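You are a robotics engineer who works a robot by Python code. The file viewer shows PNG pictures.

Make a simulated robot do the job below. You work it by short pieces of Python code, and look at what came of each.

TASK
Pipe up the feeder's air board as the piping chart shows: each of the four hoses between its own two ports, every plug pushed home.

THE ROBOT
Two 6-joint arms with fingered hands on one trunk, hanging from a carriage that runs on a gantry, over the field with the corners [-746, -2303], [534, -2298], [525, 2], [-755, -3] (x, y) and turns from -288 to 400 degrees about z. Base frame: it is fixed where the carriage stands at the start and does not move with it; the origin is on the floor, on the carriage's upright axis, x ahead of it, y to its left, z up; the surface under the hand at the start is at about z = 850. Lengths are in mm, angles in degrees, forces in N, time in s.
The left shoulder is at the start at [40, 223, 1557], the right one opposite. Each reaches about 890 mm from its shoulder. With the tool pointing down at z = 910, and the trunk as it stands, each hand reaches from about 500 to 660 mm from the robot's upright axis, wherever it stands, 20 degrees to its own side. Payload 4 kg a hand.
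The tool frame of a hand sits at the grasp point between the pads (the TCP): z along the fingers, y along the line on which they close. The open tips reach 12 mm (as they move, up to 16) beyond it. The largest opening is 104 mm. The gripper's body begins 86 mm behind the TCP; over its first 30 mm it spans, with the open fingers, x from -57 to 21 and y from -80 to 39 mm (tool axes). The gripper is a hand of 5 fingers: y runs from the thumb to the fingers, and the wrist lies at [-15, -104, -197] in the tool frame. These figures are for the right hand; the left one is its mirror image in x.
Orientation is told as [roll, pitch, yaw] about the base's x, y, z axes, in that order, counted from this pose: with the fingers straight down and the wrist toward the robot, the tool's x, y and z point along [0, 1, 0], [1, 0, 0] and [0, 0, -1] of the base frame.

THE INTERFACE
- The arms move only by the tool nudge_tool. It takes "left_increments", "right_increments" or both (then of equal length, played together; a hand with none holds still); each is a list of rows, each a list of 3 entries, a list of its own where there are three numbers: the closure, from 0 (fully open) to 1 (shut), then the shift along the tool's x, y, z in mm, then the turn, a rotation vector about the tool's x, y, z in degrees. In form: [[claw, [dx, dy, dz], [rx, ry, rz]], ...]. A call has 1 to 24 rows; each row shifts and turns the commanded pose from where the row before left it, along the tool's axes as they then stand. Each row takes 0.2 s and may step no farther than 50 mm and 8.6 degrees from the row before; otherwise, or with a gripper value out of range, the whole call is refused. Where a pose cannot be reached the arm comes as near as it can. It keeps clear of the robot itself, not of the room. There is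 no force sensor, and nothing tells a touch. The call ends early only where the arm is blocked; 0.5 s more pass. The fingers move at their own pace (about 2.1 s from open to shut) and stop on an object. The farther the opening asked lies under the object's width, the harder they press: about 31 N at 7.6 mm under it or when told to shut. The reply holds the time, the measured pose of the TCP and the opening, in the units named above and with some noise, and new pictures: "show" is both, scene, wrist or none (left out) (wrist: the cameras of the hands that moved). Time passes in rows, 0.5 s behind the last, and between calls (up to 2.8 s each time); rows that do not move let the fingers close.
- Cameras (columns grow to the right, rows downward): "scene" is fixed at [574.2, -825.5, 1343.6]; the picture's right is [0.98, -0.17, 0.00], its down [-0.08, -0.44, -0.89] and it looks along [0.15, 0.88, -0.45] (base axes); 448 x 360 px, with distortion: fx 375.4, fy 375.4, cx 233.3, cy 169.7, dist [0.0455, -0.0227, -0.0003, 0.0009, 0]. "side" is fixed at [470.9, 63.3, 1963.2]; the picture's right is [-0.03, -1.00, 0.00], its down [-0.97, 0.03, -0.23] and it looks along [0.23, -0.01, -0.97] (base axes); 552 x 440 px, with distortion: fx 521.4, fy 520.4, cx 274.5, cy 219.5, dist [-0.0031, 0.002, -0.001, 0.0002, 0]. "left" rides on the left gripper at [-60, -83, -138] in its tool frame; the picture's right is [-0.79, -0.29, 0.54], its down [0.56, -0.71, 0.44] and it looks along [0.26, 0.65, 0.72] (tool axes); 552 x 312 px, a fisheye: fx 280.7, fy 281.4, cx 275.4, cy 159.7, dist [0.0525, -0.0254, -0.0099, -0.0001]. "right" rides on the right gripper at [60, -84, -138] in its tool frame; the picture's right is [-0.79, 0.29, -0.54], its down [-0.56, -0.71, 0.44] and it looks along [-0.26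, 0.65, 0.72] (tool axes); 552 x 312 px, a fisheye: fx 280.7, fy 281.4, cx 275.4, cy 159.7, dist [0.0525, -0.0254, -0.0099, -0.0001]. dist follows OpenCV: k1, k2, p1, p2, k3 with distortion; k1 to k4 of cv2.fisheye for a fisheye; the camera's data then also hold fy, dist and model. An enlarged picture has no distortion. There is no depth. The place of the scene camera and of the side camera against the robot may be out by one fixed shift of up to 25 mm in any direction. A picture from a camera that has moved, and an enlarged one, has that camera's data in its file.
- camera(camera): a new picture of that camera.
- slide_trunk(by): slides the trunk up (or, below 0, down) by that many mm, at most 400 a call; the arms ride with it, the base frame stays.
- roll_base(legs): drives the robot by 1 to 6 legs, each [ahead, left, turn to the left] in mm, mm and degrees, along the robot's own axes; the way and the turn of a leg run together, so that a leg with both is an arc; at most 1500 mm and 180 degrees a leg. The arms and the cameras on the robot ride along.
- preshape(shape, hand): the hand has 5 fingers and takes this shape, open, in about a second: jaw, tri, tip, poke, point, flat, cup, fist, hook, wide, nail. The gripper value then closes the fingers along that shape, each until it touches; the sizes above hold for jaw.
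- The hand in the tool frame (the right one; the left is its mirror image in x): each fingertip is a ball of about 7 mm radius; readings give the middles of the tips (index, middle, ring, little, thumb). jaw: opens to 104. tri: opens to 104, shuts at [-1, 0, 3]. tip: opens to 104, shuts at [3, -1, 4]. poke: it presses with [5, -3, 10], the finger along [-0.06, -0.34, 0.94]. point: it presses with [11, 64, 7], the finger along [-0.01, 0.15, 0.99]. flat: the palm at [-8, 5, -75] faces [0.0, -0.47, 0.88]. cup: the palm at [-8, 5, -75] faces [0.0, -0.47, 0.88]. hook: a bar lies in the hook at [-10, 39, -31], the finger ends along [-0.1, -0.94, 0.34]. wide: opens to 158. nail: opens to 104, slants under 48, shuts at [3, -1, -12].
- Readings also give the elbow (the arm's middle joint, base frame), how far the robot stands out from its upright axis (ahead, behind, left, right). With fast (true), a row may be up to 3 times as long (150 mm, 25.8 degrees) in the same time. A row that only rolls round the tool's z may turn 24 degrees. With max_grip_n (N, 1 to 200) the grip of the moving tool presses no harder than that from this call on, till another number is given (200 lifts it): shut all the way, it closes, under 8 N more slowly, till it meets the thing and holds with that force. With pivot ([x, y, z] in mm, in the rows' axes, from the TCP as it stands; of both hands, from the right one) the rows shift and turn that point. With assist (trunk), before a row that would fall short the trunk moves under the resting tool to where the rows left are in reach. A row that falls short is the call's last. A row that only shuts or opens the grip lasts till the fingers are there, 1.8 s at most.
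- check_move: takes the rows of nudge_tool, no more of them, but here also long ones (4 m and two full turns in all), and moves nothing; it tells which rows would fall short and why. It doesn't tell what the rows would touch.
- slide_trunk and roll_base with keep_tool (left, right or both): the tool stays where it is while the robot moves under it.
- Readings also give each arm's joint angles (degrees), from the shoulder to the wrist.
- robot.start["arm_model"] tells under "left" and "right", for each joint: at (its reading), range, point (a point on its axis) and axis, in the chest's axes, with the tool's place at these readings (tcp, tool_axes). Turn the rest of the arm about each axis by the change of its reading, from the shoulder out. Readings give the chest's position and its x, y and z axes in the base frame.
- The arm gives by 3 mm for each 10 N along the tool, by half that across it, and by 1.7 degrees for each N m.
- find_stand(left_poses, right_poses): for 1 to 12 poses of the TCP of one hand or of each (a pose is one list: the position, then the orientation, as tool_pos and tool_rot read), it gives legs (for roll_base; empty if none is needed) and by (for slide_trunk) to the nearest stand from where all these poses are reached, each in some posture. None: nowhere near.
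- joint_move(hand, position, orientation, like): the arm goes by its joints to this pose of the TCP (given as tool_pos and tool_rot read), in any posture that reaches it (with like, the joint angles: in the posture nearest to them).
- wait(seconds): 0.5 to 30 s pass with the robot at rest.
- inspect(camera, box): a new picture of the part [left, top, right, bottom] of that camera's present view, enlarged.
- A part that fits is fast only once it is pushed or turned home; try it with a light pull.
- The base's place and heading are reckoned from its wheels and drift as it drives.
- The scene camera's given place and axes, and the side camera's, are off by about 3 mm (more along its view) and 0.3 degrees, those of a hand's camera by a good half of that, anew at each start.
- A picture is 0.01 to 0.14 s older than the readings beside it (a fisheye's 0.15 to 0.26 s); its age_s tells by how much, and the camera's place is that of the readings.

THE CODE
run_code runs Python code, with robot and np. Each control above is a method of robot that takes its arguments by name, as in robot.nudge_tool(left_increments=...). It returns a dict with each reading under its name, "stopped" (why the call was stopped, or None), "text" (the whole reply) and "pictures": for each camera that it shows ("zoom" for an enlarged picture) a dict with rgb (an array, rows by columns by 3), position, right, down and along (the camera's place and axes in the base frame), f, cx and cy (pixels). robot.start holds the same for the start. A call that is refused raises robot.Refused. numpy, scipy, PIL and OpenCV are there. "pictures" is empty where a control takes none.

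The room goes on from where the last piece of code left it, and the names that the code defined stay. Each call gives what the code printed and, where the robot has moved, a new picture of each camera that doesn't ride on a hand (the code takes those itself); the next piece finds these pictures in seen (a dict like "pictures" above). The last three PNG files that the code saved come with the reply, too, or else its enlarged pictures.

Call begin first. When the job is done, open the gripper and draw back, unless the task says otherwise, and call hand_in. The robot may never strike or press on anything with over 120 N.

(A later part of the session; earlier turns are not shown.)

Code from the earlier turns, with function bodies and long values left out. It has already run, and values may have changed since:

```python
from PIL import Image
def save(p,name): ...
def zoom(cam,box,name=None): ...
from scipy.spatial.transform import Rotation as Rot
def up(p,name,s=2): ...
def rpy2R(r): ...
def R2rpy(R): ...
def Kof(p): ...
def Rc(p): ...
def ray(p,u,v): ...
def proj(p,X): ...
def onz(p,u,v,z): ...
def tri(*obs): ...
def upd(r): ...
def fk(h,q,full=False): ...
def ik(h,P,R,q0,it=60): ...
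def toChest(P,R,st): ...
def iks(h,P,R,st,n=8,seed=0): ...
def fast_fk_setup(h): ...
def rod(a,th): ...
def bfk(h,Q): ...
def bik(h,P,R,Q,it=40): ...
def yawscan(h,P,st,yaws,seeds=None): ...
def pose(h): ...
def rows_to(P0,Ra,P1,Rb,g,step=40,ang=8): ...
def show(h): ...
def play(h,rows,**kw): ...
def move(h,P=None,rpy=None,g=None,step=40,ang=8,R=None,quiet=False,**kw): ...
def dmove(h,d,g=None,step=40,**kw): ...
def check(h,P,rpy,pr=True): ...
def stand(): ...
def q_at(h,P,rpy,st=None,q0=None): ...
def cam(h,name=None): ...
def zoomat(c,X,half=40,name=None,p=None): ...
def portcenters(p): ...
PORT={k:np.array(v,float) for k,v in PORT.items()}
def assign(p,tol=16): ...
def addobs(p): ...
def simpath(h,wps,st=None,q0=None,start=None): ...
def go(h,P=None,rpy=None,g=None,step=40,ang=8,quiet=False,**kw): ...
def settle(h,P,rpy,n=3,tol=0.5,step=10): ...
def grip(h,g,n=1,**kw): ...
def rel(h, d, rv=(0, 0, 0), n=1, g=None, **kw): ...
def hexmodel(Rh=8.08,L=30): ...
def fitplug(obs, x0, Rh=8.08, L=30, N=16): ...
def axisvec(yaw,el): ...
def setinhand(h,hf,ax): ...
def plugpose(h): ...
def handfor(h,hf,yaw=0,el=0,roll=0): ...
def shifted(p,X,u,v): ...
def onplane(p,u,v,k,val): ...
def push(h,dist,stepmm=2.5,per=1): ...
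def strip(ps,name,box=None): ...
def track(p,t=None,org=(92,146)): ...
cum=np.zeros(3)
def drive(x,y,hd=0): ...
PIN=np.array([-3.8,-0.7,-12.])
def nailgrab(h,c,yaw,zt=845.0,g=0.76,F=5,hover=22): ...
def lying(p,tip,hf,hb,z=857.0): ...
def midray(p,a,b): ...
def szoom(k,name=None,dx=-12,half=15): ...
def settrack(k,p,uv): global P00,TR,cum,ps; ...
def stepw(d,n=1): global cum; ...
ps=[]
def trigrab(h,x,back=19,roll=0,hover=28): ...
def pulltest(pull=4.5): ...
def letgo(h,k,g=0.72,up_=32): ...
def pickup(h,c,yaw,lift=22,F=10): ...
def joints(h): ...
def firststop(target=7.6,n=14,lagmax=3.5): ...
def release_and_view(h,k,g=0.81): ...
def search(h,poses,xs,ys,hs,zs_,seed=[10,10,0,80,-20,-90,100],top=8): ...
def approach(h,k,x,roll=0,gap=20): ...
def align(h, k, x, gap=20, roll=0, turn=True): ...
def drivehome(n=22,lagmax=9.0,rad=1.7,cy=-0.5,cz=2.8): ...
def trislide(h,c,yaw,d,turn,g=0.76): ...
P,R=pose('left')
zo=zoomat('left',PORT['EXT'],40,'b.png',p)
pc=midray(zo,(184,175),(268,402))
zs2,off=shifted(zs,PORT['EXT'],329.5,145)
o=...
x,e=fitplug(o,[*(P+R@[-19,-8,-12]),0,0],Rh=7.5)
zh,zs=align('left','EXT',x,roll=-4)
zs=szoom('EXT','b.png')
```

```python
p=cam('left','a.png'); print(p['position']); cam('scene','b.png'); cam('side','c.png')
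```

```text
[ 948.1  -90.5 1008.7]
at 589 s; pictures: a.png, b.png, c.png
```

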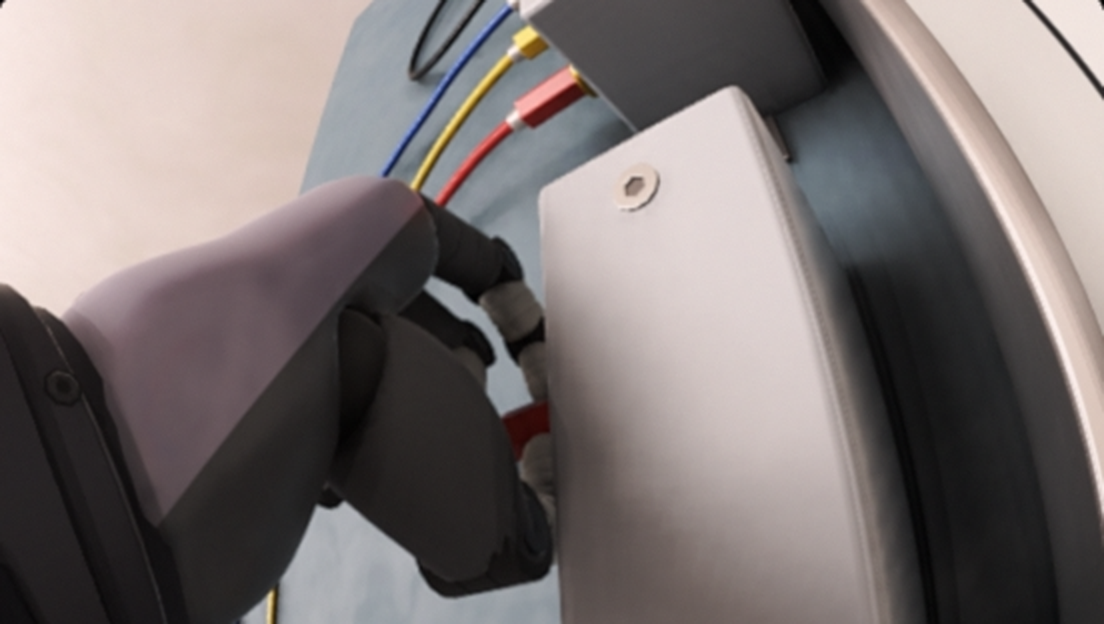

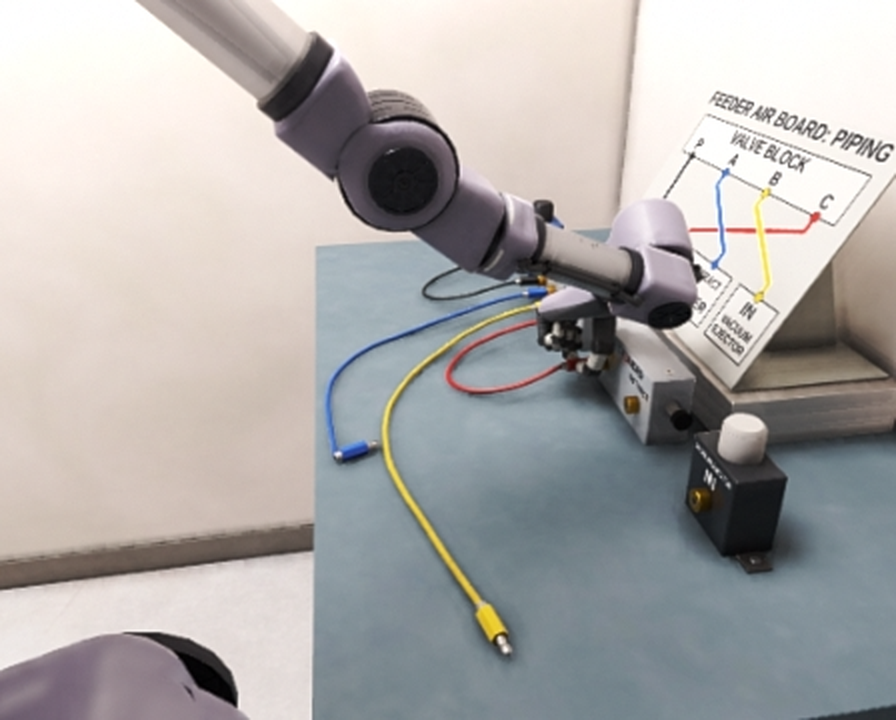

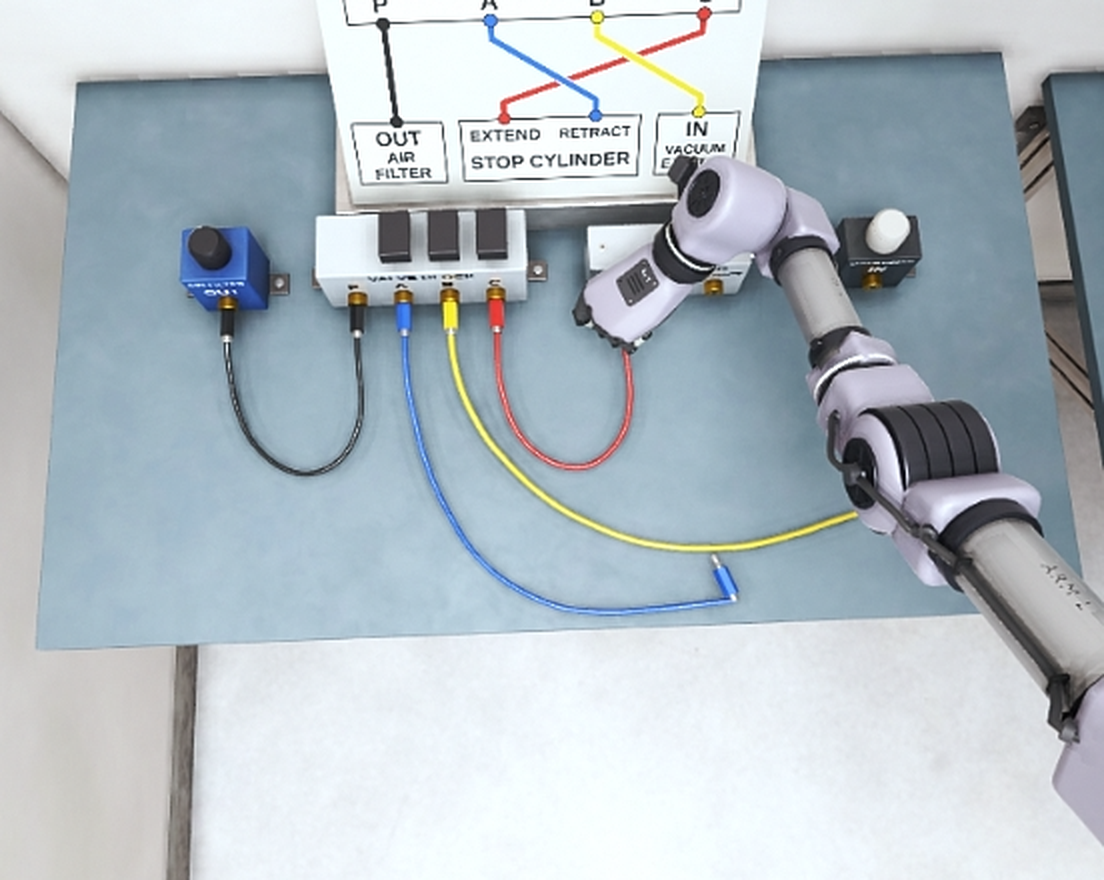

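```python
print(cum)
for d in ([0.5,-2.5,0],[0.5,0,1.5],[0.5,3.5,0],[0,0,-2.5],[0,-2,0]):
    g,dv,lag=stepw(d)
    if g<7.6: break
strip(ps[-3:],'a.png')
```

```text
[14.4   0.64  1.72]
cmd [14.9  -1.86  1.72] meas [11.5 -1.6 -0.5] gap 7.4 low 1.6 (50, 1, 0.96) [[-6.9, 9.5, -11.6], [10.8, -2.8, -58.3], [-0.4, -13.0, -14.5]]
at 589 s; pictures: scene, side, a.png
```

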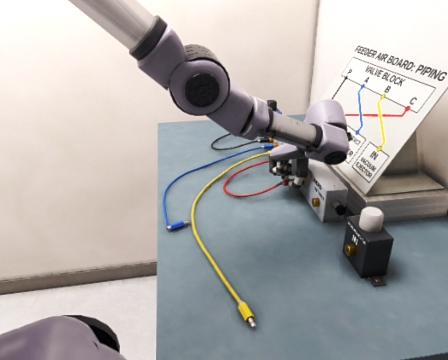

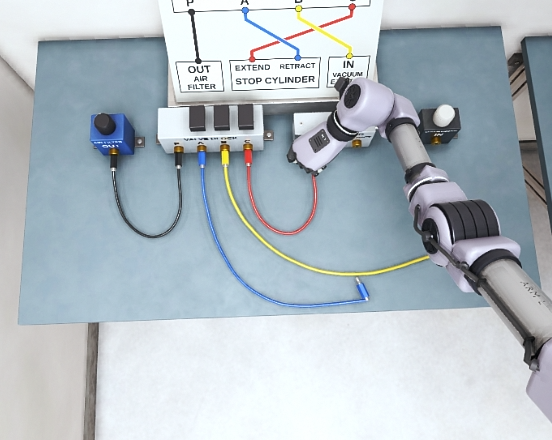

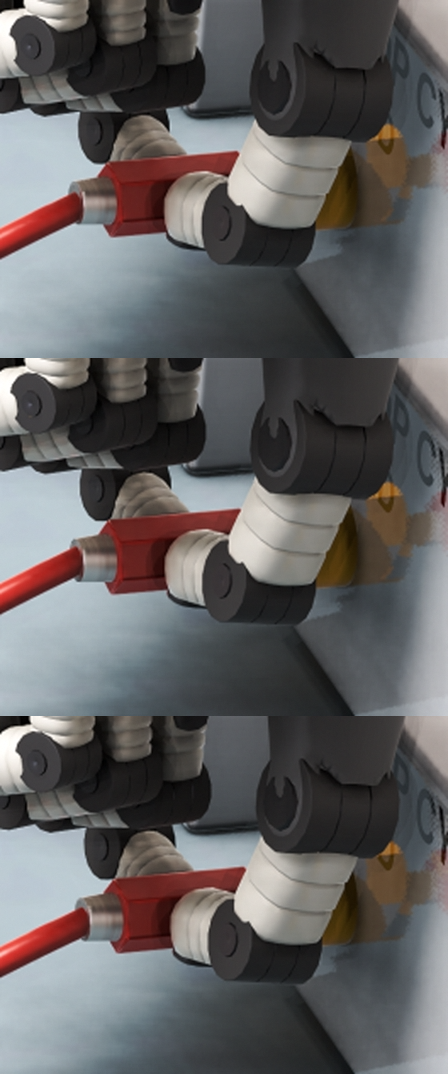

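```python
for d in ([0.7,0,1.2],[0.5,1.5,0]):
    g,dv,lag=stepw(d)
zh,zs=release_and_view('left','EXT')
```

```text
cmd [15.6  -1.86  2.92] meas [11.3 -1.9 -0.4] gap 7.0 low 1.8 (52, 2, 0.97) [[-6.9, 9.5, -11.6], [10.8, -2.8, -58.3], [-1.0, -13.5, -14.1]]
cmd [16.1  -0.36  2.92] meas [11.6 -1.5 -0.4] gap 7.0 low 1.6 (52, 1, 0.99) [[-6.9, 9.5, -11.6], [10.8, -2.8, -58.3], [-1.0, -13.5, -14.1]]
cmd [11.6  -0.36  2.92] meas [11.4 -1.9  1.2] gap 6.8 low 0.8 (53, -3, 0.98) [[-6.9, 9.5, -11.6], [10.8, -2.8, -58.3], [-0.7, -14.0, -12.5]]
left opening 20.5 [[-6.9, 16.3, -11.6], [9.9, -3.2, -47.8], [26.4, -7.6, -55.5], [41.2, -10.2, -62.6], [0.5, -18.1, -12.9]]
left opening 27.7 [[-6.8, 21.5, 3.6], [9.6, 21.5, 4.3], [25.9, -6.7, -55.2], [42.4, -9.7, -61.7], [0.6, -22.0, 2.8]]
left t 599.2 [806.7, -38.2, 920.5] [0.2, 0.1, 89.8] open 27.4 q [13.0, 11.9, 0.0, 75.0, -25.4, -87.1, 88.5] chest [339.1, -506.9, 1440.0] [340.2, -506.5, -0.3]
(48, 4, 0.78) [285.44 184.13]
at 599 s; pictures: scene, side, b.png, c.png
```

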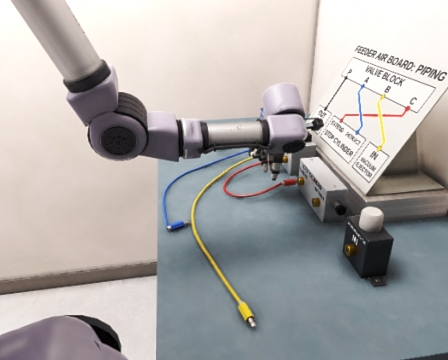

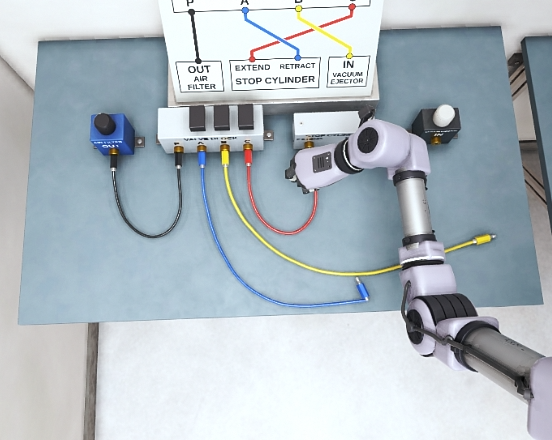

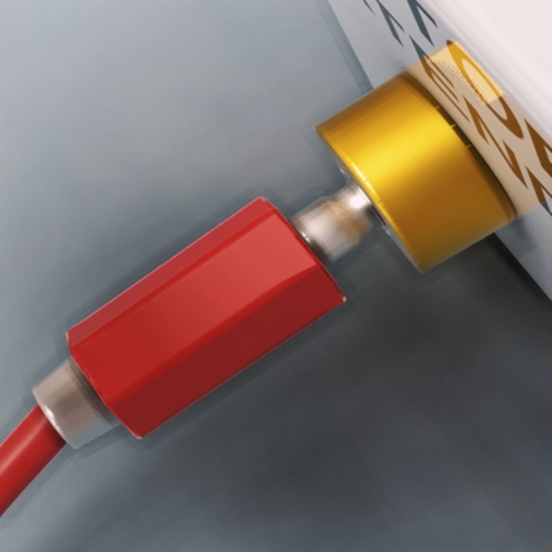

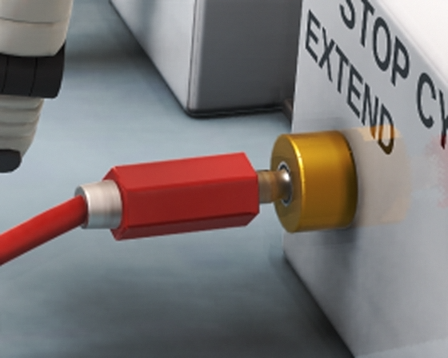

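```python
PORT['EXT']=onz(zh,*midray(zh,(314,127),(422,273)),885.3); print(PORT['EXT'])
zs0=dict(zs); zs0['position']=zs['position']-off
zs2,off=shifted(zs0,PORT['EXT'],286,184); print(off)
obs=[(zh,'f',263,196),(zh,'f',346,300),(zh,'b',67,332),(zh,'b',140,438),(zh,'fe',52,418),(zs2,'f',246,152),(zs2,'f',258,178),(zs2,'f',258,212),(zs2,'b',113,168),(zs2,'b',125,199),(zs2,'b',116,241),(zs2,'fe',83,207)]
x,e=fitplug(obs,np.r_[PORT['EXT']-[8,0,0],0,0],Rh=7.5); print(x,e,PORT['EXT']-x[:3])
```

```text
[875.96 -41.11 885.3 ]
[-1.91 -4.45 -9.11]
[867.18 -42.39 886.17   3.63   0.69  18.77] 0.37209090656426635 [ 8.78  1.27 -0.87]
at 599 s; pictures: none, as the robot has not moved
```

```python
f,b=hexmodel(7.5,30); R=Rot.from_euler('ZYX',[x[3],-x[4],x[5]],degrees=True).as_matrix(); W=f@R.T; print(np.degrees(np.arctan2(W[:,2],W[:,1])).round())
```

```text
[  19.   79.  139. -161. -101.  -41.]
at 599 s; pictures: none, as the robot has not moved
```

```python
trigrab('left',x,back=19,roll=-10); zs=szoom('EXT','a.png'); print(track(zs,TR['t'],TR['org']))
```

```text
left t 602.1 [847.8, -41.7, 889.3] [-0.1, 10.3, 90.4] open 27.4 q [22.3, 13.4, 0.0, 59.8, -14.5, -80.7, 87.8] chest [339.1, -506.9, 1440.0] [340.2, -506.5, -0.3]
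aim [848.22 -40.59 887.95]
left opening 10.4 [[-6.3, 10.9, 4.6], [10.1, 11.0, 3.0], [25.9, -6.8, -63.0], [41.8, -10.9, -67.2], [0.0, -13.2, 2.5]]
left opening 7.3 [[-6.3, 10.9, 4.6], [10.1, 9.3, 3.3], [27.3, -3.0, -64.0], [42.0, -6.5, -69.3], [-0.6, -11.7, 2.0]]
(46, 4, 0.84)
at 605 s; pictures: scene, side, a.png
```

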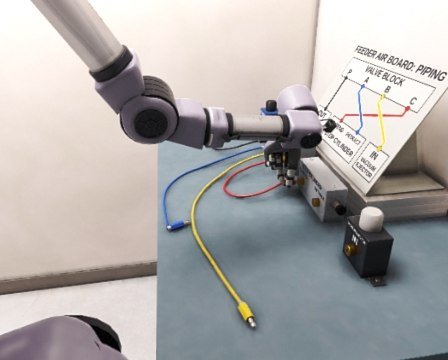

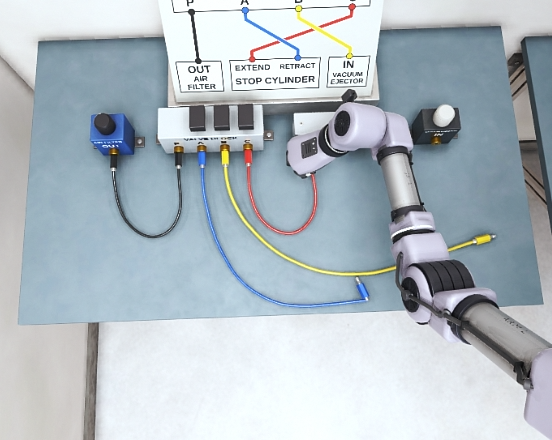

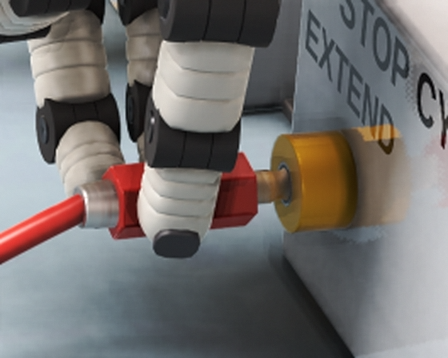

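```python
settrack('EXT',zs,(84,207)); g=drivehome(); strip([ps[0],ps[len(ps)//2],ps[-1]],'a.png')
```

```text
cmd [2.5  0.33 0.78] meas [1.4 1.6 0.7] gap 7.5 low 1.2 (-3, 0, 0.97) [[-6.3, 10.9, 4.6], [9.8, 11.9, 4.0], [1.5, -12.1, 1.3]]
cmd [5.   0.01 1.77] meas [ 2.8  1.4 -0.6] gap 5.8 low 0.2 (5, -5, 0.97) [[-6.3, 10.9, 4.6], [9.8, 11.9, 4.0], [1.0, -10.9, 1.8]]
cmd [ 7.5  -0.98  1.98] meas [ 4.3  1.4 -0.9] gap 5.0 low 1.0 (9, -2, 0.97) [[-6.3, 10.9, 4.6], [9.8, 11.9, 4.0], [1.0, -12.2, 1.8]]
cmd [10.   -1.19  1.14] meas [ 4.8  2.4 -1.2] gap 4.3 low 1.7 (12, 1, 0.98) [[-6.3, 10.9, 4.6], [9.8, 11.9, 4.0], [1.0, -12.2, 1.8]]
cmd [11.2   0.02  0.71] meas [ 5.1  1.4 -1.5] gap 4.1 low 1.9 (13, 2, 0.98) [[-6.3, 10.9, 4.6], [9.8, 11.9, 4.0], [1.0, -12.2, 1.8]]
cmd [12.4   0.91  2.13] meas [ 5.6  1.8 -1.3] gap 3.7 low 1.5 (15, 0, 0.95) [[-5.8, 9.9, 4.4], [9.8, 11.9, 4.0], [1.0, -12.2, 1.8]]
cmd [13.6   0.02  3.75] meas [4.2 2.7 0.1] gap 3.2 low 0.5 (17, -5, 0.98) [[-5.8, 9.9, 4.4], [9.8, 11.9, 4.0], [1.0, -12.2, 1.8]]
cmd [14.5  -1.88  3.8 ] meas [6.6 1.5 1. ] gap 2.6 low 0.5 (20, -5, 0.98) [[-6.7, 10.9, 3.7], [9.7, 9.9, 4.3], [-0.5, -11.4, 1.5]]
cmd [14.85 -1.88  2.03] meas [ 6.4  1.  -0.7] gap 2.4 low 1.6 (21, 0, 0.98) [[-6.0, 9.6, 4.3], [9.7, 9.9, 4.3], [1.0, -12.2, 1.6]]
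cmd [15.68  0.03  1.56] meas [ 6.7  1.5 -1.1] gap 2.6 low 1.8 (20, 1, 0.98) [[-6.0, 9.6, 4.3], [9.7, 9.9, 4.3], [1.0, -12.2, 1.6]]
cmd [15.96  1.2   3.27] meas [10.4  3.3 -1.2] gap -0.9 low 0.6 (36, -6, 0.98) [[-6.0, 9.6, 4.3], [9.7, 9.9, 4.3], [1.0, -12.2, 1.6]]
cmd [17.16  0.02  4.67] meas [10.5  2.9 -0.7] gap -1.5 low -0.0 (39, -9, 0.99) [[-6.0, 9.6, 4.3], [9.8, 10.1, 3.1], [0.2, -11.8, 2.1]]
cmd [18.36 -1.52  3.7 ] meas [10.5  2.8 -1. ] gap -1.5 low 0.2 (39, -8, 0.98) [[-6.0, 9.6, 4.3], [9.8, 10.1, 3.1], [0.2, -11.8, 2.1]]
cmd [19.56 -1.76  2.4 ] meas [10.9  3.  -1.7] gap -1.5 low 0.9 (39, -5, 0.99) [[-6.0, 9.6, 4.3], [9.8, 10.1, 3.1], [0.2, -11.8, 2.1]]
cmd [20.3   0.03  1.9 ] meas [10.3  2.4 -2.1] gap -1.1 low 0.8 (37, -5, 0.97) [[-6.0, 9.6, 4.3], [10.1, 9.4, 3.7], [2.8, -11.9, 2.0]]
at 612 s; pictures: scene, side, a.png
```

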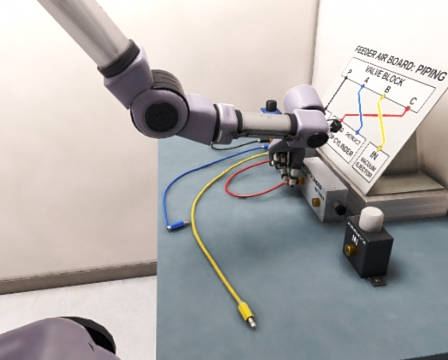

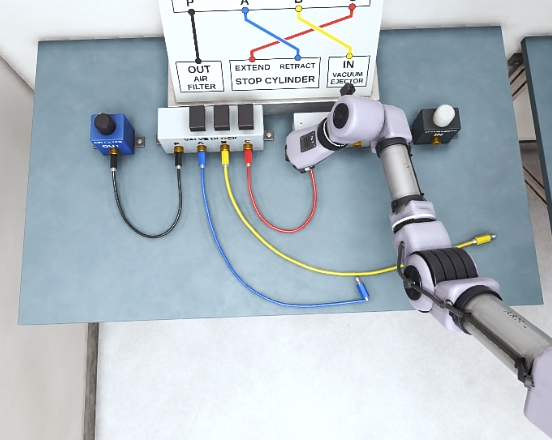

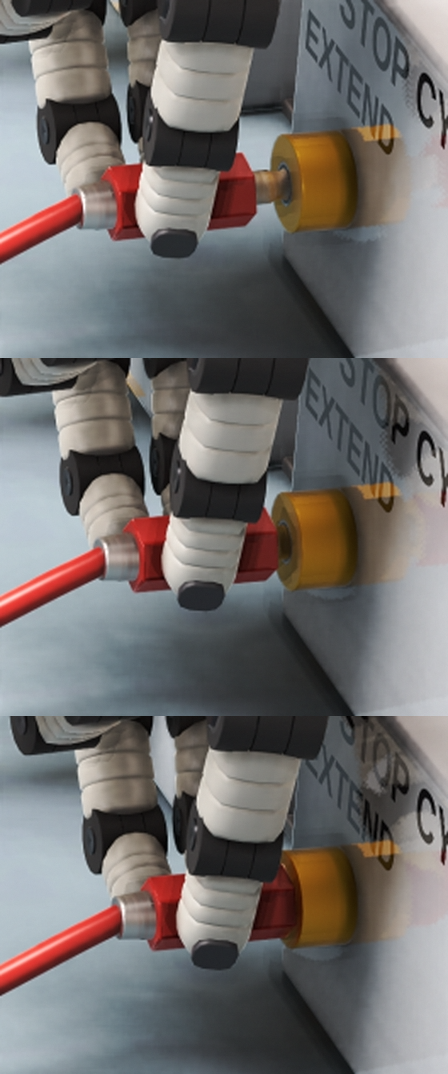

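```python
g1=pulltest(); print(g1)
if g1[0]<1.2: letgo('left','EXT')
```

```text
cmd [ 9.3  2.4 -1.6] meas [10.   3.1 -0.2] gap -1.1 low 0.8 (37, -5, 0.95) [[-6.0, 9.6, 4.3], [10.1, 9.4, 3.7], [1.6, -12.8, 1.5]]
cmd [ 5.5  2.4 -2.6] meas [ 9.3  3.5 -2.4] gap -0.9 low 1.0 (36, -4, 0.97) [[-6.0, 9.6, 4.3], [10.1, 9.4, 3.7], [0.8, -12.4, 2.1]]
cmd [ 9.3  2.4 -1.6] meas [ 9.6  3.6 -2.5] gap -0.9 low 1.0 (36, -4, 0.97) [[-6.0, 9.6, 4.3], [9.2, 9.7, 2.4], [0.8, -12.4, 2.1]]
(np.float64(-0.8744180667542367), np.float64(1.0189534895134504), np.float64(-3.7999999999999545))
left opening 29.0 [[-7.2, 22.5, 4.3], [9.6, 21.4, 3.5], [25.7, -7.1, -56.2], [41.9, -8.0, -62.2], [-0.1, -23.3, 2.6]]
left t 617.5 [812.4, -33.7, 918.4] [0.1, 10.2, 90.0] open 29.2 q [14.7, 16.7, 0.0, 75.3, -10.6, -88.8, 86.3] chest [339.8, -507.4, 1439.4] [340.2, -506.5, -0.3]
(37, -4, 0.87)
at 617 s; pictures: scene, side, b.png, c.png
```

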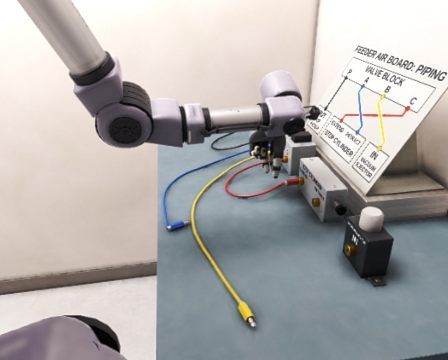

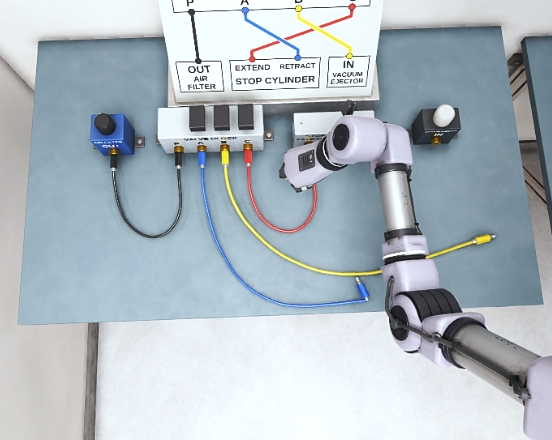

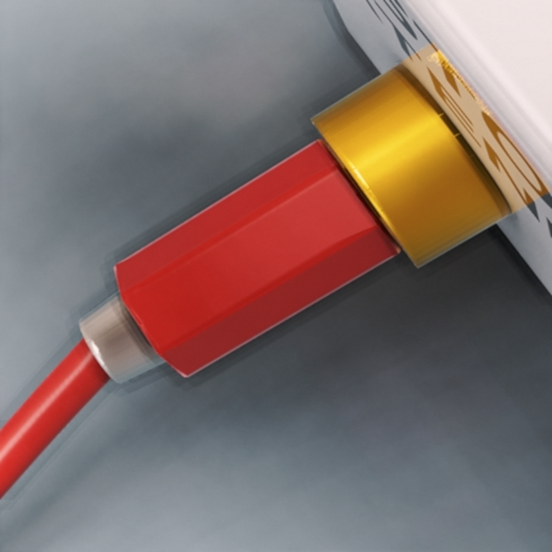

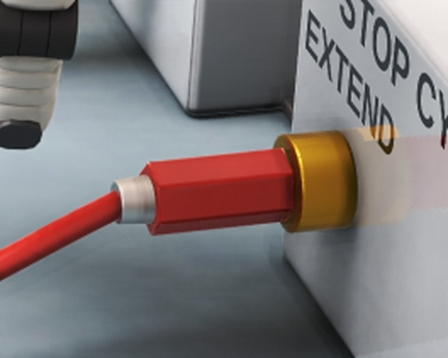

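```python
upd(robot.preshape(shape='nail',hand='left')); grip('left',0.76,2)
print(simpath('left',[([740,-80,935],[0,0,100]),([575,-150,915],[0,0,105]),([592,-150,845],[0,0,115]),([785,-145,874],[0,0,109]),([850,-145,874],[7,2,109])]))
go('left',[740,-80,935],[0,0,100],quiet=True); go('left',[570,-150,910],[0,0,105])
upd(robot.wait(seconds=0.5))
p=cam('left','a.png'); zh=zoomat('left',[592,-150,857],70,'b.png',p=p)
```

```text
left opening 25.8 [[-8.2, 18.6, -11.7], [10.3, -3.1, -46.6], [26.2, -8.2, -55.2], [42.6, -10.2, -61.0], [-1.2, -19.7, -12.9]]
(True, [-22, -4, 39, -40, -101, 90], [33, 14, 111, -16, -91, 117], 56)
left t 623.5 [567.6, -150.3, 910.5] [-0.3, -0.3, 104.6] open 25.5 q [-23.6, -4.7, 0.0, 111.3, -40.7, -95.9, 102.2] chest [340.0, -507.2, 1439.4] [340.2, -506.5, -0.3]
at 624 s; pictures: scene, side, a.png, b.png
```

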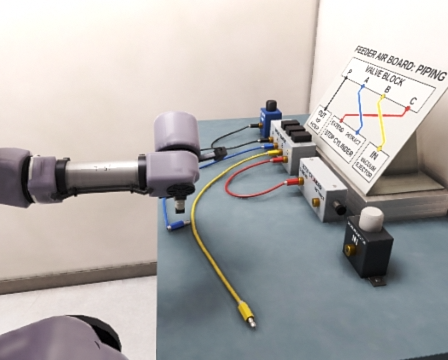

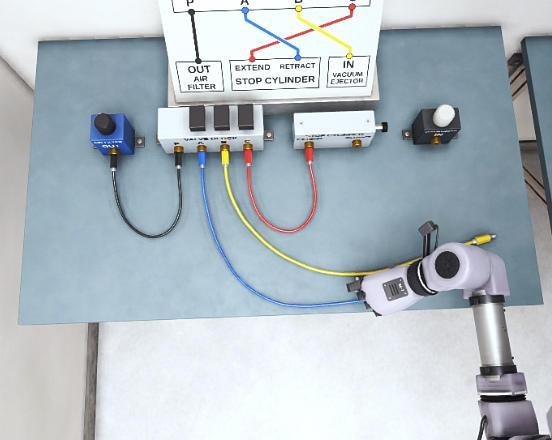

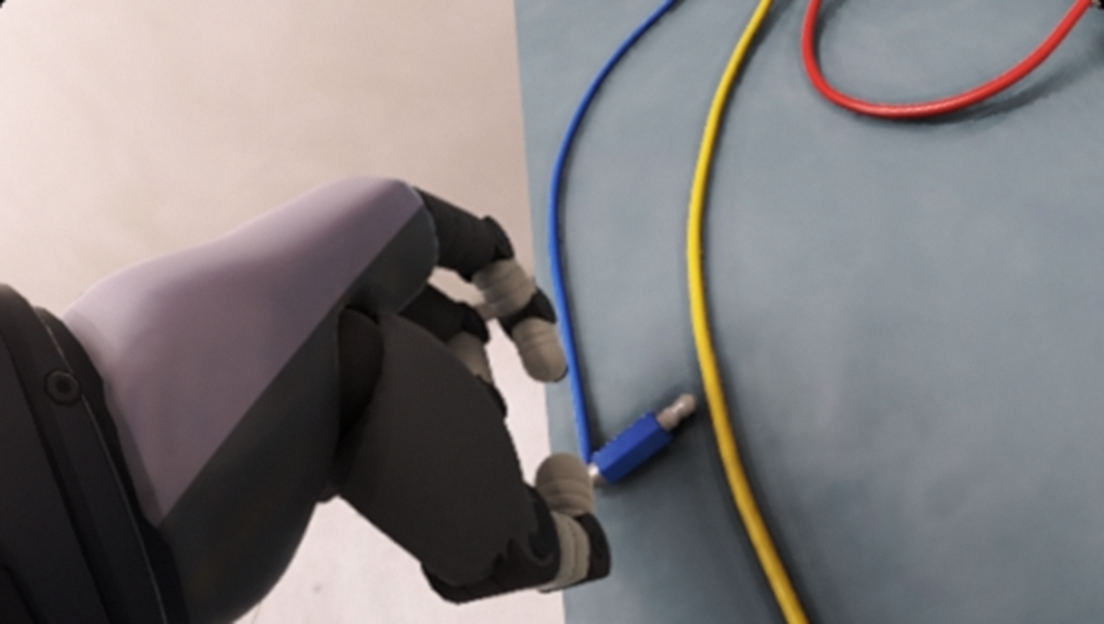

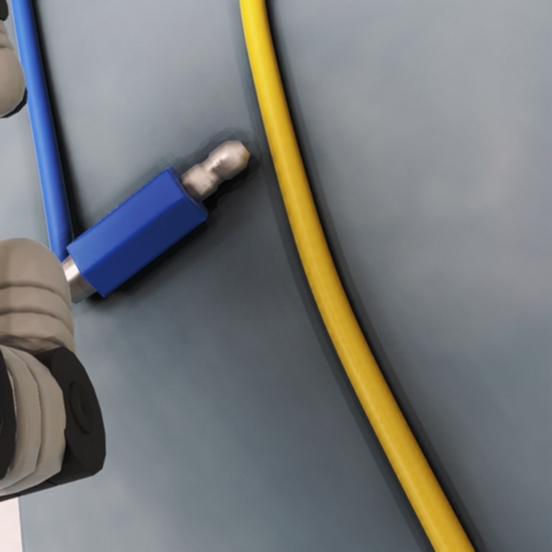

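```python
hf,ax,yw=lying(zh,(247,150),(190,191),(85,272))
print('yellow',[onz(zh,*uv,853.5).round().tolist() for uv in [(252,0),(278,130),(310,250),(365,380),(420,490),(452,548)]])
print('blue',[onz(zh,*uv,853.5).round().tolist() for uv in [(22,0),(40,110),(60,240)]], [onz(p,u/2,v/2,853.5).round().tolist() for u,v in [(553,230),(568,140)]])
print('edge',[onz(p,u/2,v/2,850.5).round().tolist() for u,v in [(516,10),(530,200),(562,580)]])
for b in (13,15,17):
  c=hf-b*ax
  for dy in (0,6,12):
    a=np.radians(yw+90+dy); d=np.array([np.cos(a),np.sin(a),0]); print(b,dy,'index',(c+19*d).round(),(c+40*d).round(),'thumb',(c-20*d).round(),(c-50*d).round())
print(PIN)
```

```text
tip [ 597.58 -129.71  857.  ] hf [ 582.86 -134.97  857.  ] hb [ 554.38 -146.3   857.  ] yaw 21.0
yellow [[607.0, -91.0, 854.0], [604.0, -126.0, 854.0], [604.0, -153.0, 854.0], [608.0, -180.0, 854.0], [612.0, -199.0, 854.0], [614.0, -208.0, 854.0]]
blue [[544.0, -64.0, 854.0], [546.0, -100.0, 854.0], [547.0, -136.0, 854.0]] [[542.0, -8.0, 854.0], [560.0, 58.0, 854.0]]
edge [[528.0, 292.0, 850.0], [528.0, 28.0, 850.0], [528.0, -185.0, 850.0]]
13 0 index [ 564. -122.  857.] [ 556. -103.  857.] thumb [ 578. -159.  857.] [ 588. -187.  857.]
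13 6 index [ 562. -123.  857.] [ 552. -104.  857.] thumb [ 580. -158.  857.] [ 593. -185.  857.]
13 12 index [ 560. -124.  857.] [ 549. -106.  857.] thumb [ 581. -157.  857.] [ 598. -182.  857.]
15 0 index [ 562. -123.  857.] [ 554. -103.  857.] thumb [ 576. -159.  857.] [ 587. -187.  857.]
15 6 index [ 560. -124.  857.] [ 550. -105.  857.] thumb [ 578. -159.  857.] [ 591. -185.  857.]
15 12 index [ 558. -125.  857.] [ 547. -107.  857.] thumb [ 580. -157.  857.] [ 596. -183.  857.]
17 0 index [ 560. -124.  857.] [ 552. -104.  857.] thumb [ 574. -160.  857.] [ 585. -188.  857.]
17 6 index [ 558. -124.  857.] [ 549. -106.  857.] thumb [ 576. -159.  857.] [ 589. -186.  857.]
17 12 index [ 556. -125.  857.] [ 545. -108.  857.] thumb [ 578. -158.  857.] [ 594. -183.  857.]
[ -3.8  -0.7 -12. ]
at 624 s; pictures: none, as the robot has not moved
```

```python
upd(robot.preshape(shape='tri',hand='left')); grip('left',0.76,2)
c=hf-9*ax
print(simpath('left',[([c[0],c[1],862],[0,0,111]),([c[0]+2,c[1]-15,862],[0,0,81]),([570,-152,845],[0,0,93])]))
trislide('left',c,111,[2.5,-14.5,0],-30)
upd(robot.preshape(shape='nail',hand='left')); grip('left',0.76,2)
go('left',[548,-152,905],[0,0,93]); upd(robot.wait(seconds=0.5))
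p=cam('left','a.png'); zh=zoomat('left',[578,-152,857],60,'b.png',p=p)
```

```text
left opening 23.4 [[-6.8, 20.1, 4.2], [9.9, 18.9, 4.0], [26.2, -7.3, -54.8], [41.9, -10.5, -61.7], [-0.1, -19.9, 3.0]]
(True, [-29, -4, 100, -42, -96, 91], [-20, -1, 106, -36, -73, 113], 91)
left t 629.8 [573.4, -136.7, 861.8] [0.6, 0.0, 111.5] open 23.2 q [-19.6, -1.2, 0.0, 100.3, -35.2, -95.3, 112.6] chest [339.8, -507.3, 1439.4] [340.2, -506.5, -0.3]
left opening 9.8 [[-7.6, 12.1, 3.9], [10.5, 12.8, 4.5], [25.7, -6.9, -62.1], [42.5, -9.7, -68.1], [-0.6, -13.5, 2.7]]
left t 633.4 [576.8, -151.8, 862.6] [0.6, -0.3, 81.5] open 9.7 q [-28.0, -3.7, 0.0, 104.7, -42.0, -74.4, 90.7] chest [339.8, -507.1, 1439.4] [340.2, -506.5, -0.3]
left opening 27.8 [[-7.1, 19.8, 4.3], [9.8, 19.0, 3.9], [25.0, -7.3, -55.6], [42.1, -10.1, -61.9], [-0.5, -22.4, 3.0]]
left opening 25.2 [[-8.2, 19.2, -12.2], [10.2, -3.6, -46.6], [26.1, -7.1, -54.2], [41.5, -10.0, -62.8], [-1.1, -19.5, -13.4]]
left t 640.6 [548.1, -152.5, 904.3] [-0.3, -0.2, 92.8] open 25.2 q [-30.8, -5.2, 0.0, 114.2, -41.9, -85.0, 95.0] chest [339.9, -507.3, 1439.4] [340.2, -506.5, -0.3]
at 641 s; pictures: scene, side, a.png, b.png
```

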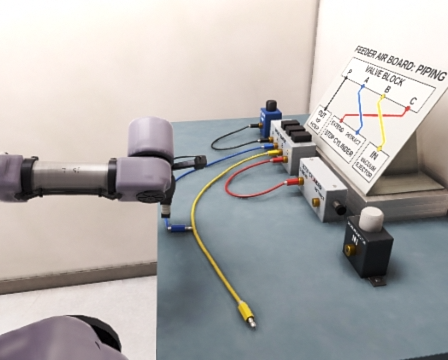

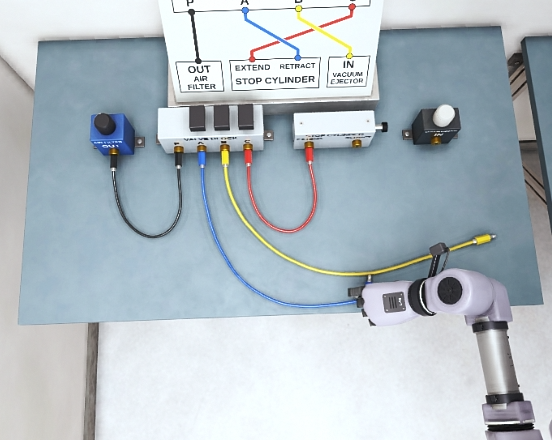

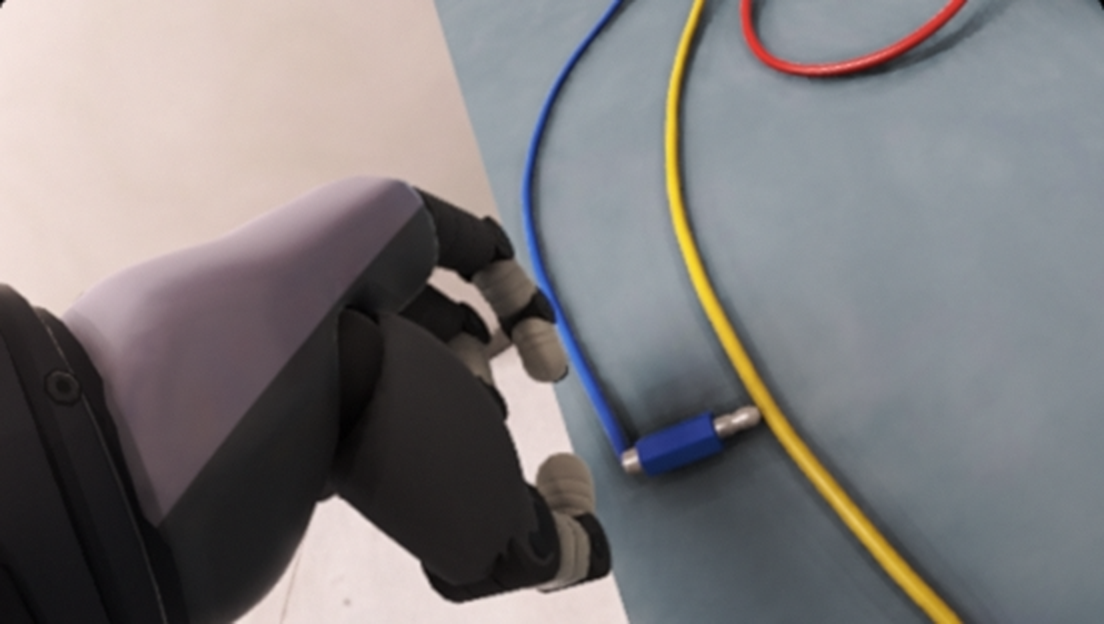

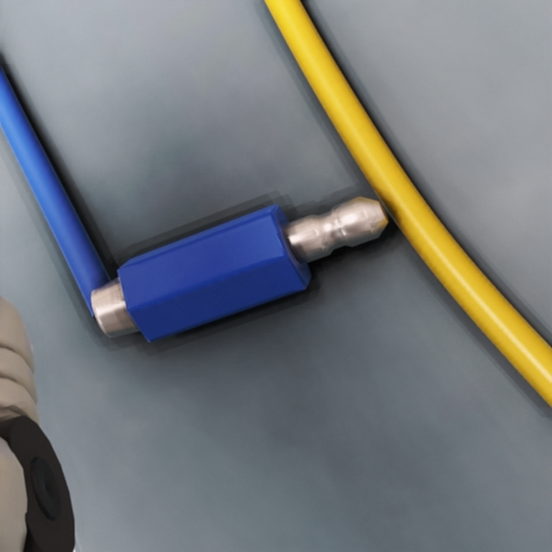

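```python
hf,ax,yw=lying(zh,(385,212),(294,246),(133,302))
pickup('left',hf-17*ax,yw+90+12,lift=30,F=14)
P,R=pose('left'); zh=zoomat('left',P+R@[-19,-8,-12],55,'a.png')
```

```text
tip [ 600.78 -156.31  857.  ] hf [ 584.89 -154.3   857.  ] hb [ 554.5  -149.71  857.  ] yaw -8.1
left t 643.7 [563.5, -150.4, 844.8] [-0.1, 0.0, 93.9] open 25.4 q [-26.1, -3.7, 0.0, 100.5, -41.0, -79.5, 102.3] chest [339.8, -507.3, 1439.5] [340.2, -506.5, -0.3]
left opening 13.8 [[-6.4, 11.3, -13.5], [9.6, -4.6, -49.1], [25.7, -6.8, -57.4], [42.0, -9.0, -63.7], [0.2, -16.9, -14.3]]
left opening 9.0 [[-7.2, 8.6, -12.5], [10.1, -3.3, -57.7], [26.9, -4.2, -65.2], [43.6, -8.1, -70.4], [0.8, -13.9, -13.2]]
left t 647.4 [563.1, -151.4, 876.1] [-0.1, 0.1, 93.9] open 8.5 q [-27.2, -4.3, 0.0, 107.2, -40.9, -83.6, 98.4] chest [339.8, -507.3, 1439.4] [340.2, -506.5, -0.3]
[[-7.2, 8.6, -12.5], [10.1, -1.8, -58.4], [26.9, -4.9, -65.9], [42.4, -7.1, -70.3], [0.8, -13.9, -13.2]]
at 647 s; pictures: scene, side, a.png
```

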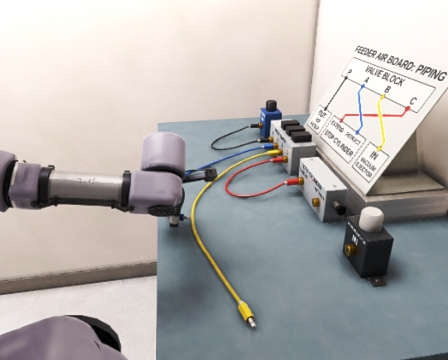

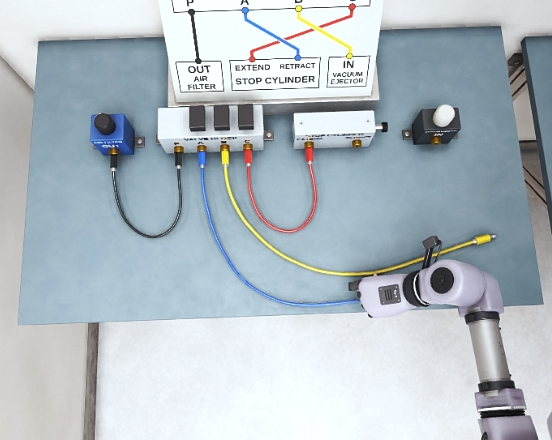

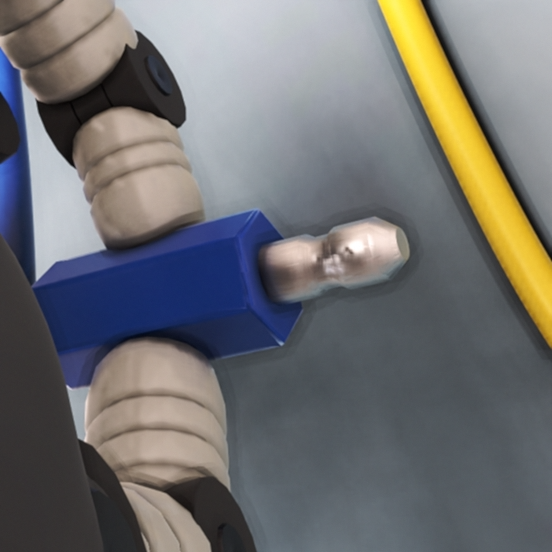

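```python
print(simpath('left',[([590,-150,940],[0,0,98]),([740,-145,950],[0,0,109]),([785,-145,874],[0,0,109])]))
go('left',[590,-150,940],[0,0,98],step=15,quiet=True); go('left',[740,-145,945],[0,0,109],step=20,quiet=True); cam('side','a.png')
go('left',[785,-145,876],[0,0,109],step=15); upd(robot.wait(seconds=0.5))
P,R=pose('left'); p=cam('left'); zh=zoomat('left',P+R@[-19,-8,-12],55,'a.png',p=p); zo=zoomat('left',PORT['RET'],40,'b.png',p=p); zs=zoomat('scene',PORT['RET']-[35,0,0],26,'c.png')
```

```text
(True, [-26, -5, 66, -41, -107, 93], [15, -2, 115, -36, -88, 111], 91)
left t 652.5 [785.8, -142.7, 875.8] [-0.1, -0.1, 109.0] open 8.2 q [14.8, -1.5, 0.0, 66.4, -36.4, -94.4, 111.3] chest [339.8, -507.4, 1439.4] [340.2, -506.5, -0.3]
at 653 s; pictures: scene, side, a.png, b.png, c.png
```

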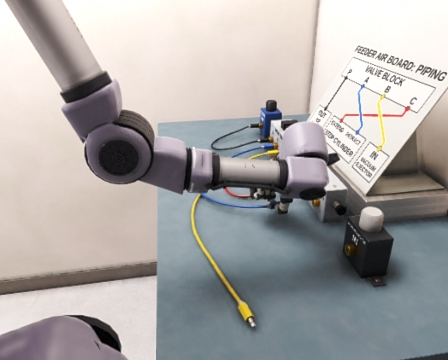

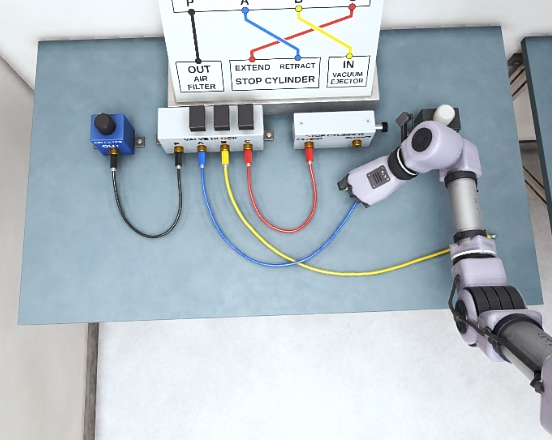

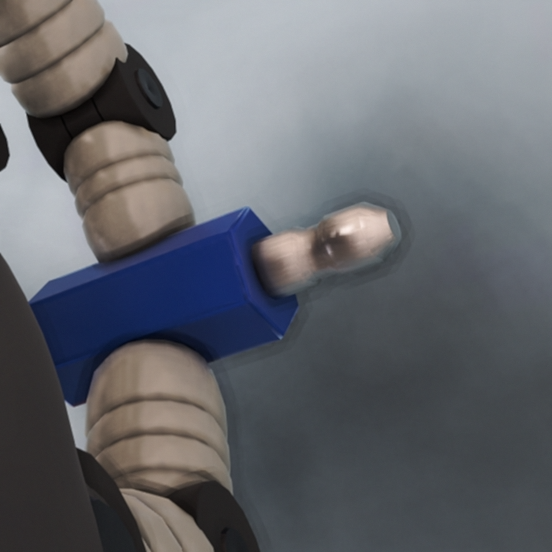

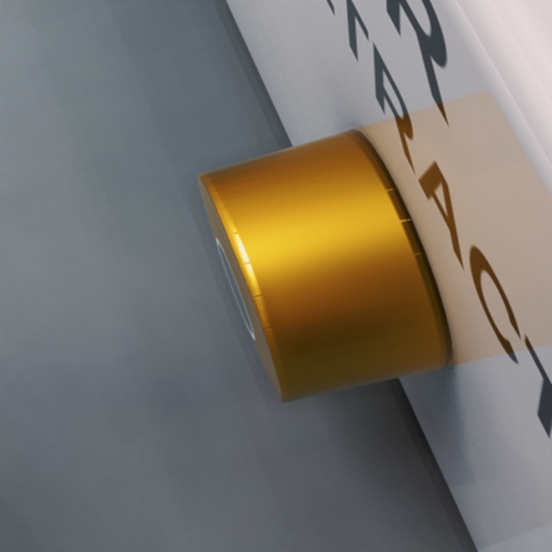

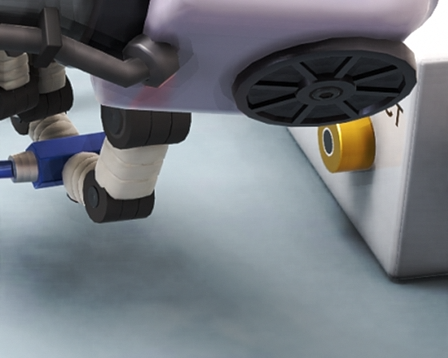

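```python
PORT['RET']=onz(zo,*midray(zo,(198,175),(283,402)),885.3); print(PORT['RET'])
zs2,off=shifted(zs,PORT['RET'],328,143); print(off)
obs=[(zh,'tip',394,222),(zh,'f',247,207),(zh,'f',229,231),(zh,'f',243,295),(zh,'f',280,340),(zh,'f',298,303),(zh,'b',50,283),(zh,'b',74,406),(zs2,'b',32,143),(zs2,'b',38,160),(zs2,'b',33,189),(zs2,'fe',12,168)]
x,e=fitplug(obs,np.r_[P+R@[-19,-8,-12],0,5],Rh=7.5); print(x,e)
x1,e=fitplug(obs[:8],np.r_[P+R@[-19,-8,-12],0,5],Rh=7.5); print(x1,e)
```

```text
[ 875.88 -145.64  885.3 ]
[-1.99 -5.36 -9.52]
[ 805.57 -144.58  888.92    3.07    2.54   14.26] 0.3604631996868851
[ 806.03 -145.03  889.77    3.      4.66   73.85] 0.2580953697346211
at 653 s; pictures: none, as the robot has not moved
```

```python
x=np.r_[(x[:5]+x1[:5])/2,14]
LASTPIC=zh; zh,zs=align('left','RET',x)
```

```text
in hand (array([-19.94,  -6.42, -13.05]), array([-0.96, -0.27, -0.06]))
shift [49.3   0.28 -2.71] turn [-0.1   3.6  -3.03]
hand cam: tip if unslipped [402.19 234.73]
left t 656.1 [834.8, -142.2, 873.5] [3.2, -1.0, 105.8] open 8.5 q [26.2, -1.3, 0.0, 48.6, -36.3, -90.7, 110.6] chest [339.8, -507.3, 1439.4] [340.2, -506.5, -0.3]
scene: port, tip, ferrule [[285.61 176.06]
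 [265.49 177.99]
 [ -3.88 203.79]]
at 656 s; pictures: scene, side, a.png, b.png
```

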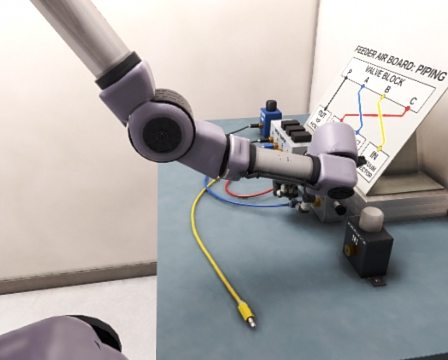

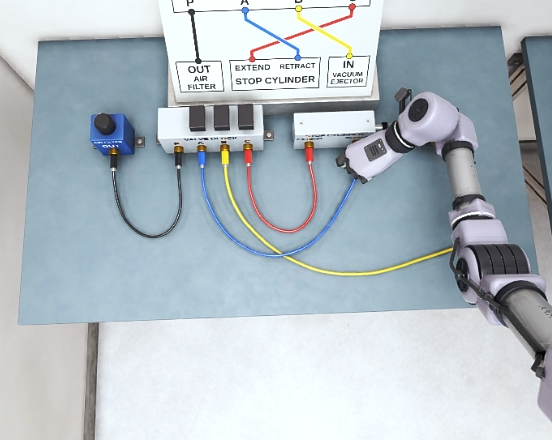

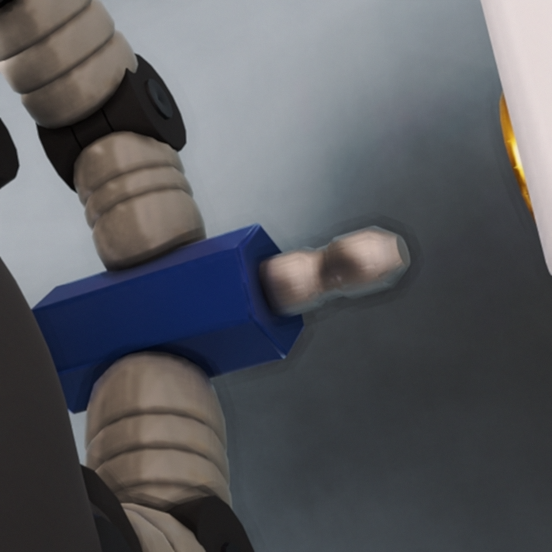

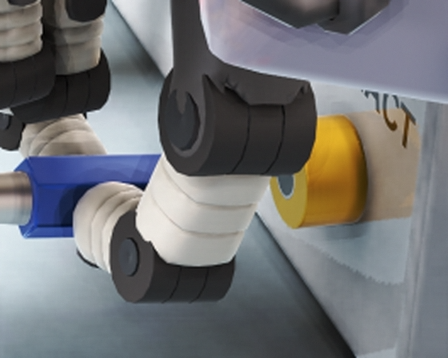

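```python
zs=szoom('RET','a.png',dx=-26,half=17); print(proj(zs,[PORT['RET'],PORT['RET']-[4,0,0],PORT['RET']-[50,0,0],PORT['RET']-[57,0,0],PORT['RET']-[57,0,-1],PORT['RET']-[57,-1,0]]))
P,R=pose('left'); print(plugpose('left'))
up2=lambda p,name,k=2: Image.fromarray(p['rgb']).resize((p['rgb'].shape[1]*k,p['rgb'].shape[0]*k),Image.LANCZOS).save(name)
up2(zs,'a.png')
```

```text
[[340.75 176.83]
 [323.   178.53]
 [117.01 198.26]
 [ 85.36 201.29]
 [ 85.67 197.28]
 [ 83.93 198.82]]
(array([ 856.46, -142.96,  885.3 ]), array([ 1., -0.,  0.]))
at 656 s; pictures: a.png
```

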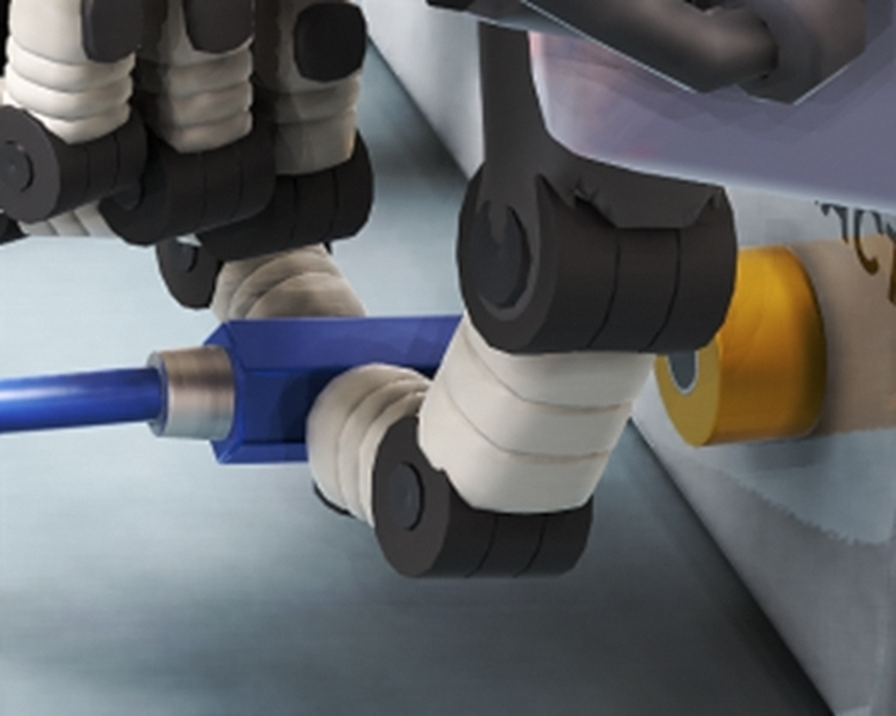

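```python
rel('left',[0.9,0,-0.6],rv=[0,-4,0],n=2); show('left')
zs=szoom('RET',dx=-26,half=17); up2(zs,'a.png'); print(proj(zs,[PORT['RET'],PORT['RET']-[57,0,0]]))
zs=szoom('RET','b.png',dx=-12,half=15)
```

```text
left t 657.0 [834.5, -143.2, 873.5] [-0.7, 0.3, 106.0] open 8.3 q [23.2, -1.4, 0.0, 53.6, -36.4, -88.9, 111.8] chest [339.7, -507.2, 1439.4] [340.2, -506.5, -0.3]
[[340.75 176.83]
 [ 85.36 201.29]]
at 657 s; pictures: scene, side, a.png, b.png
```

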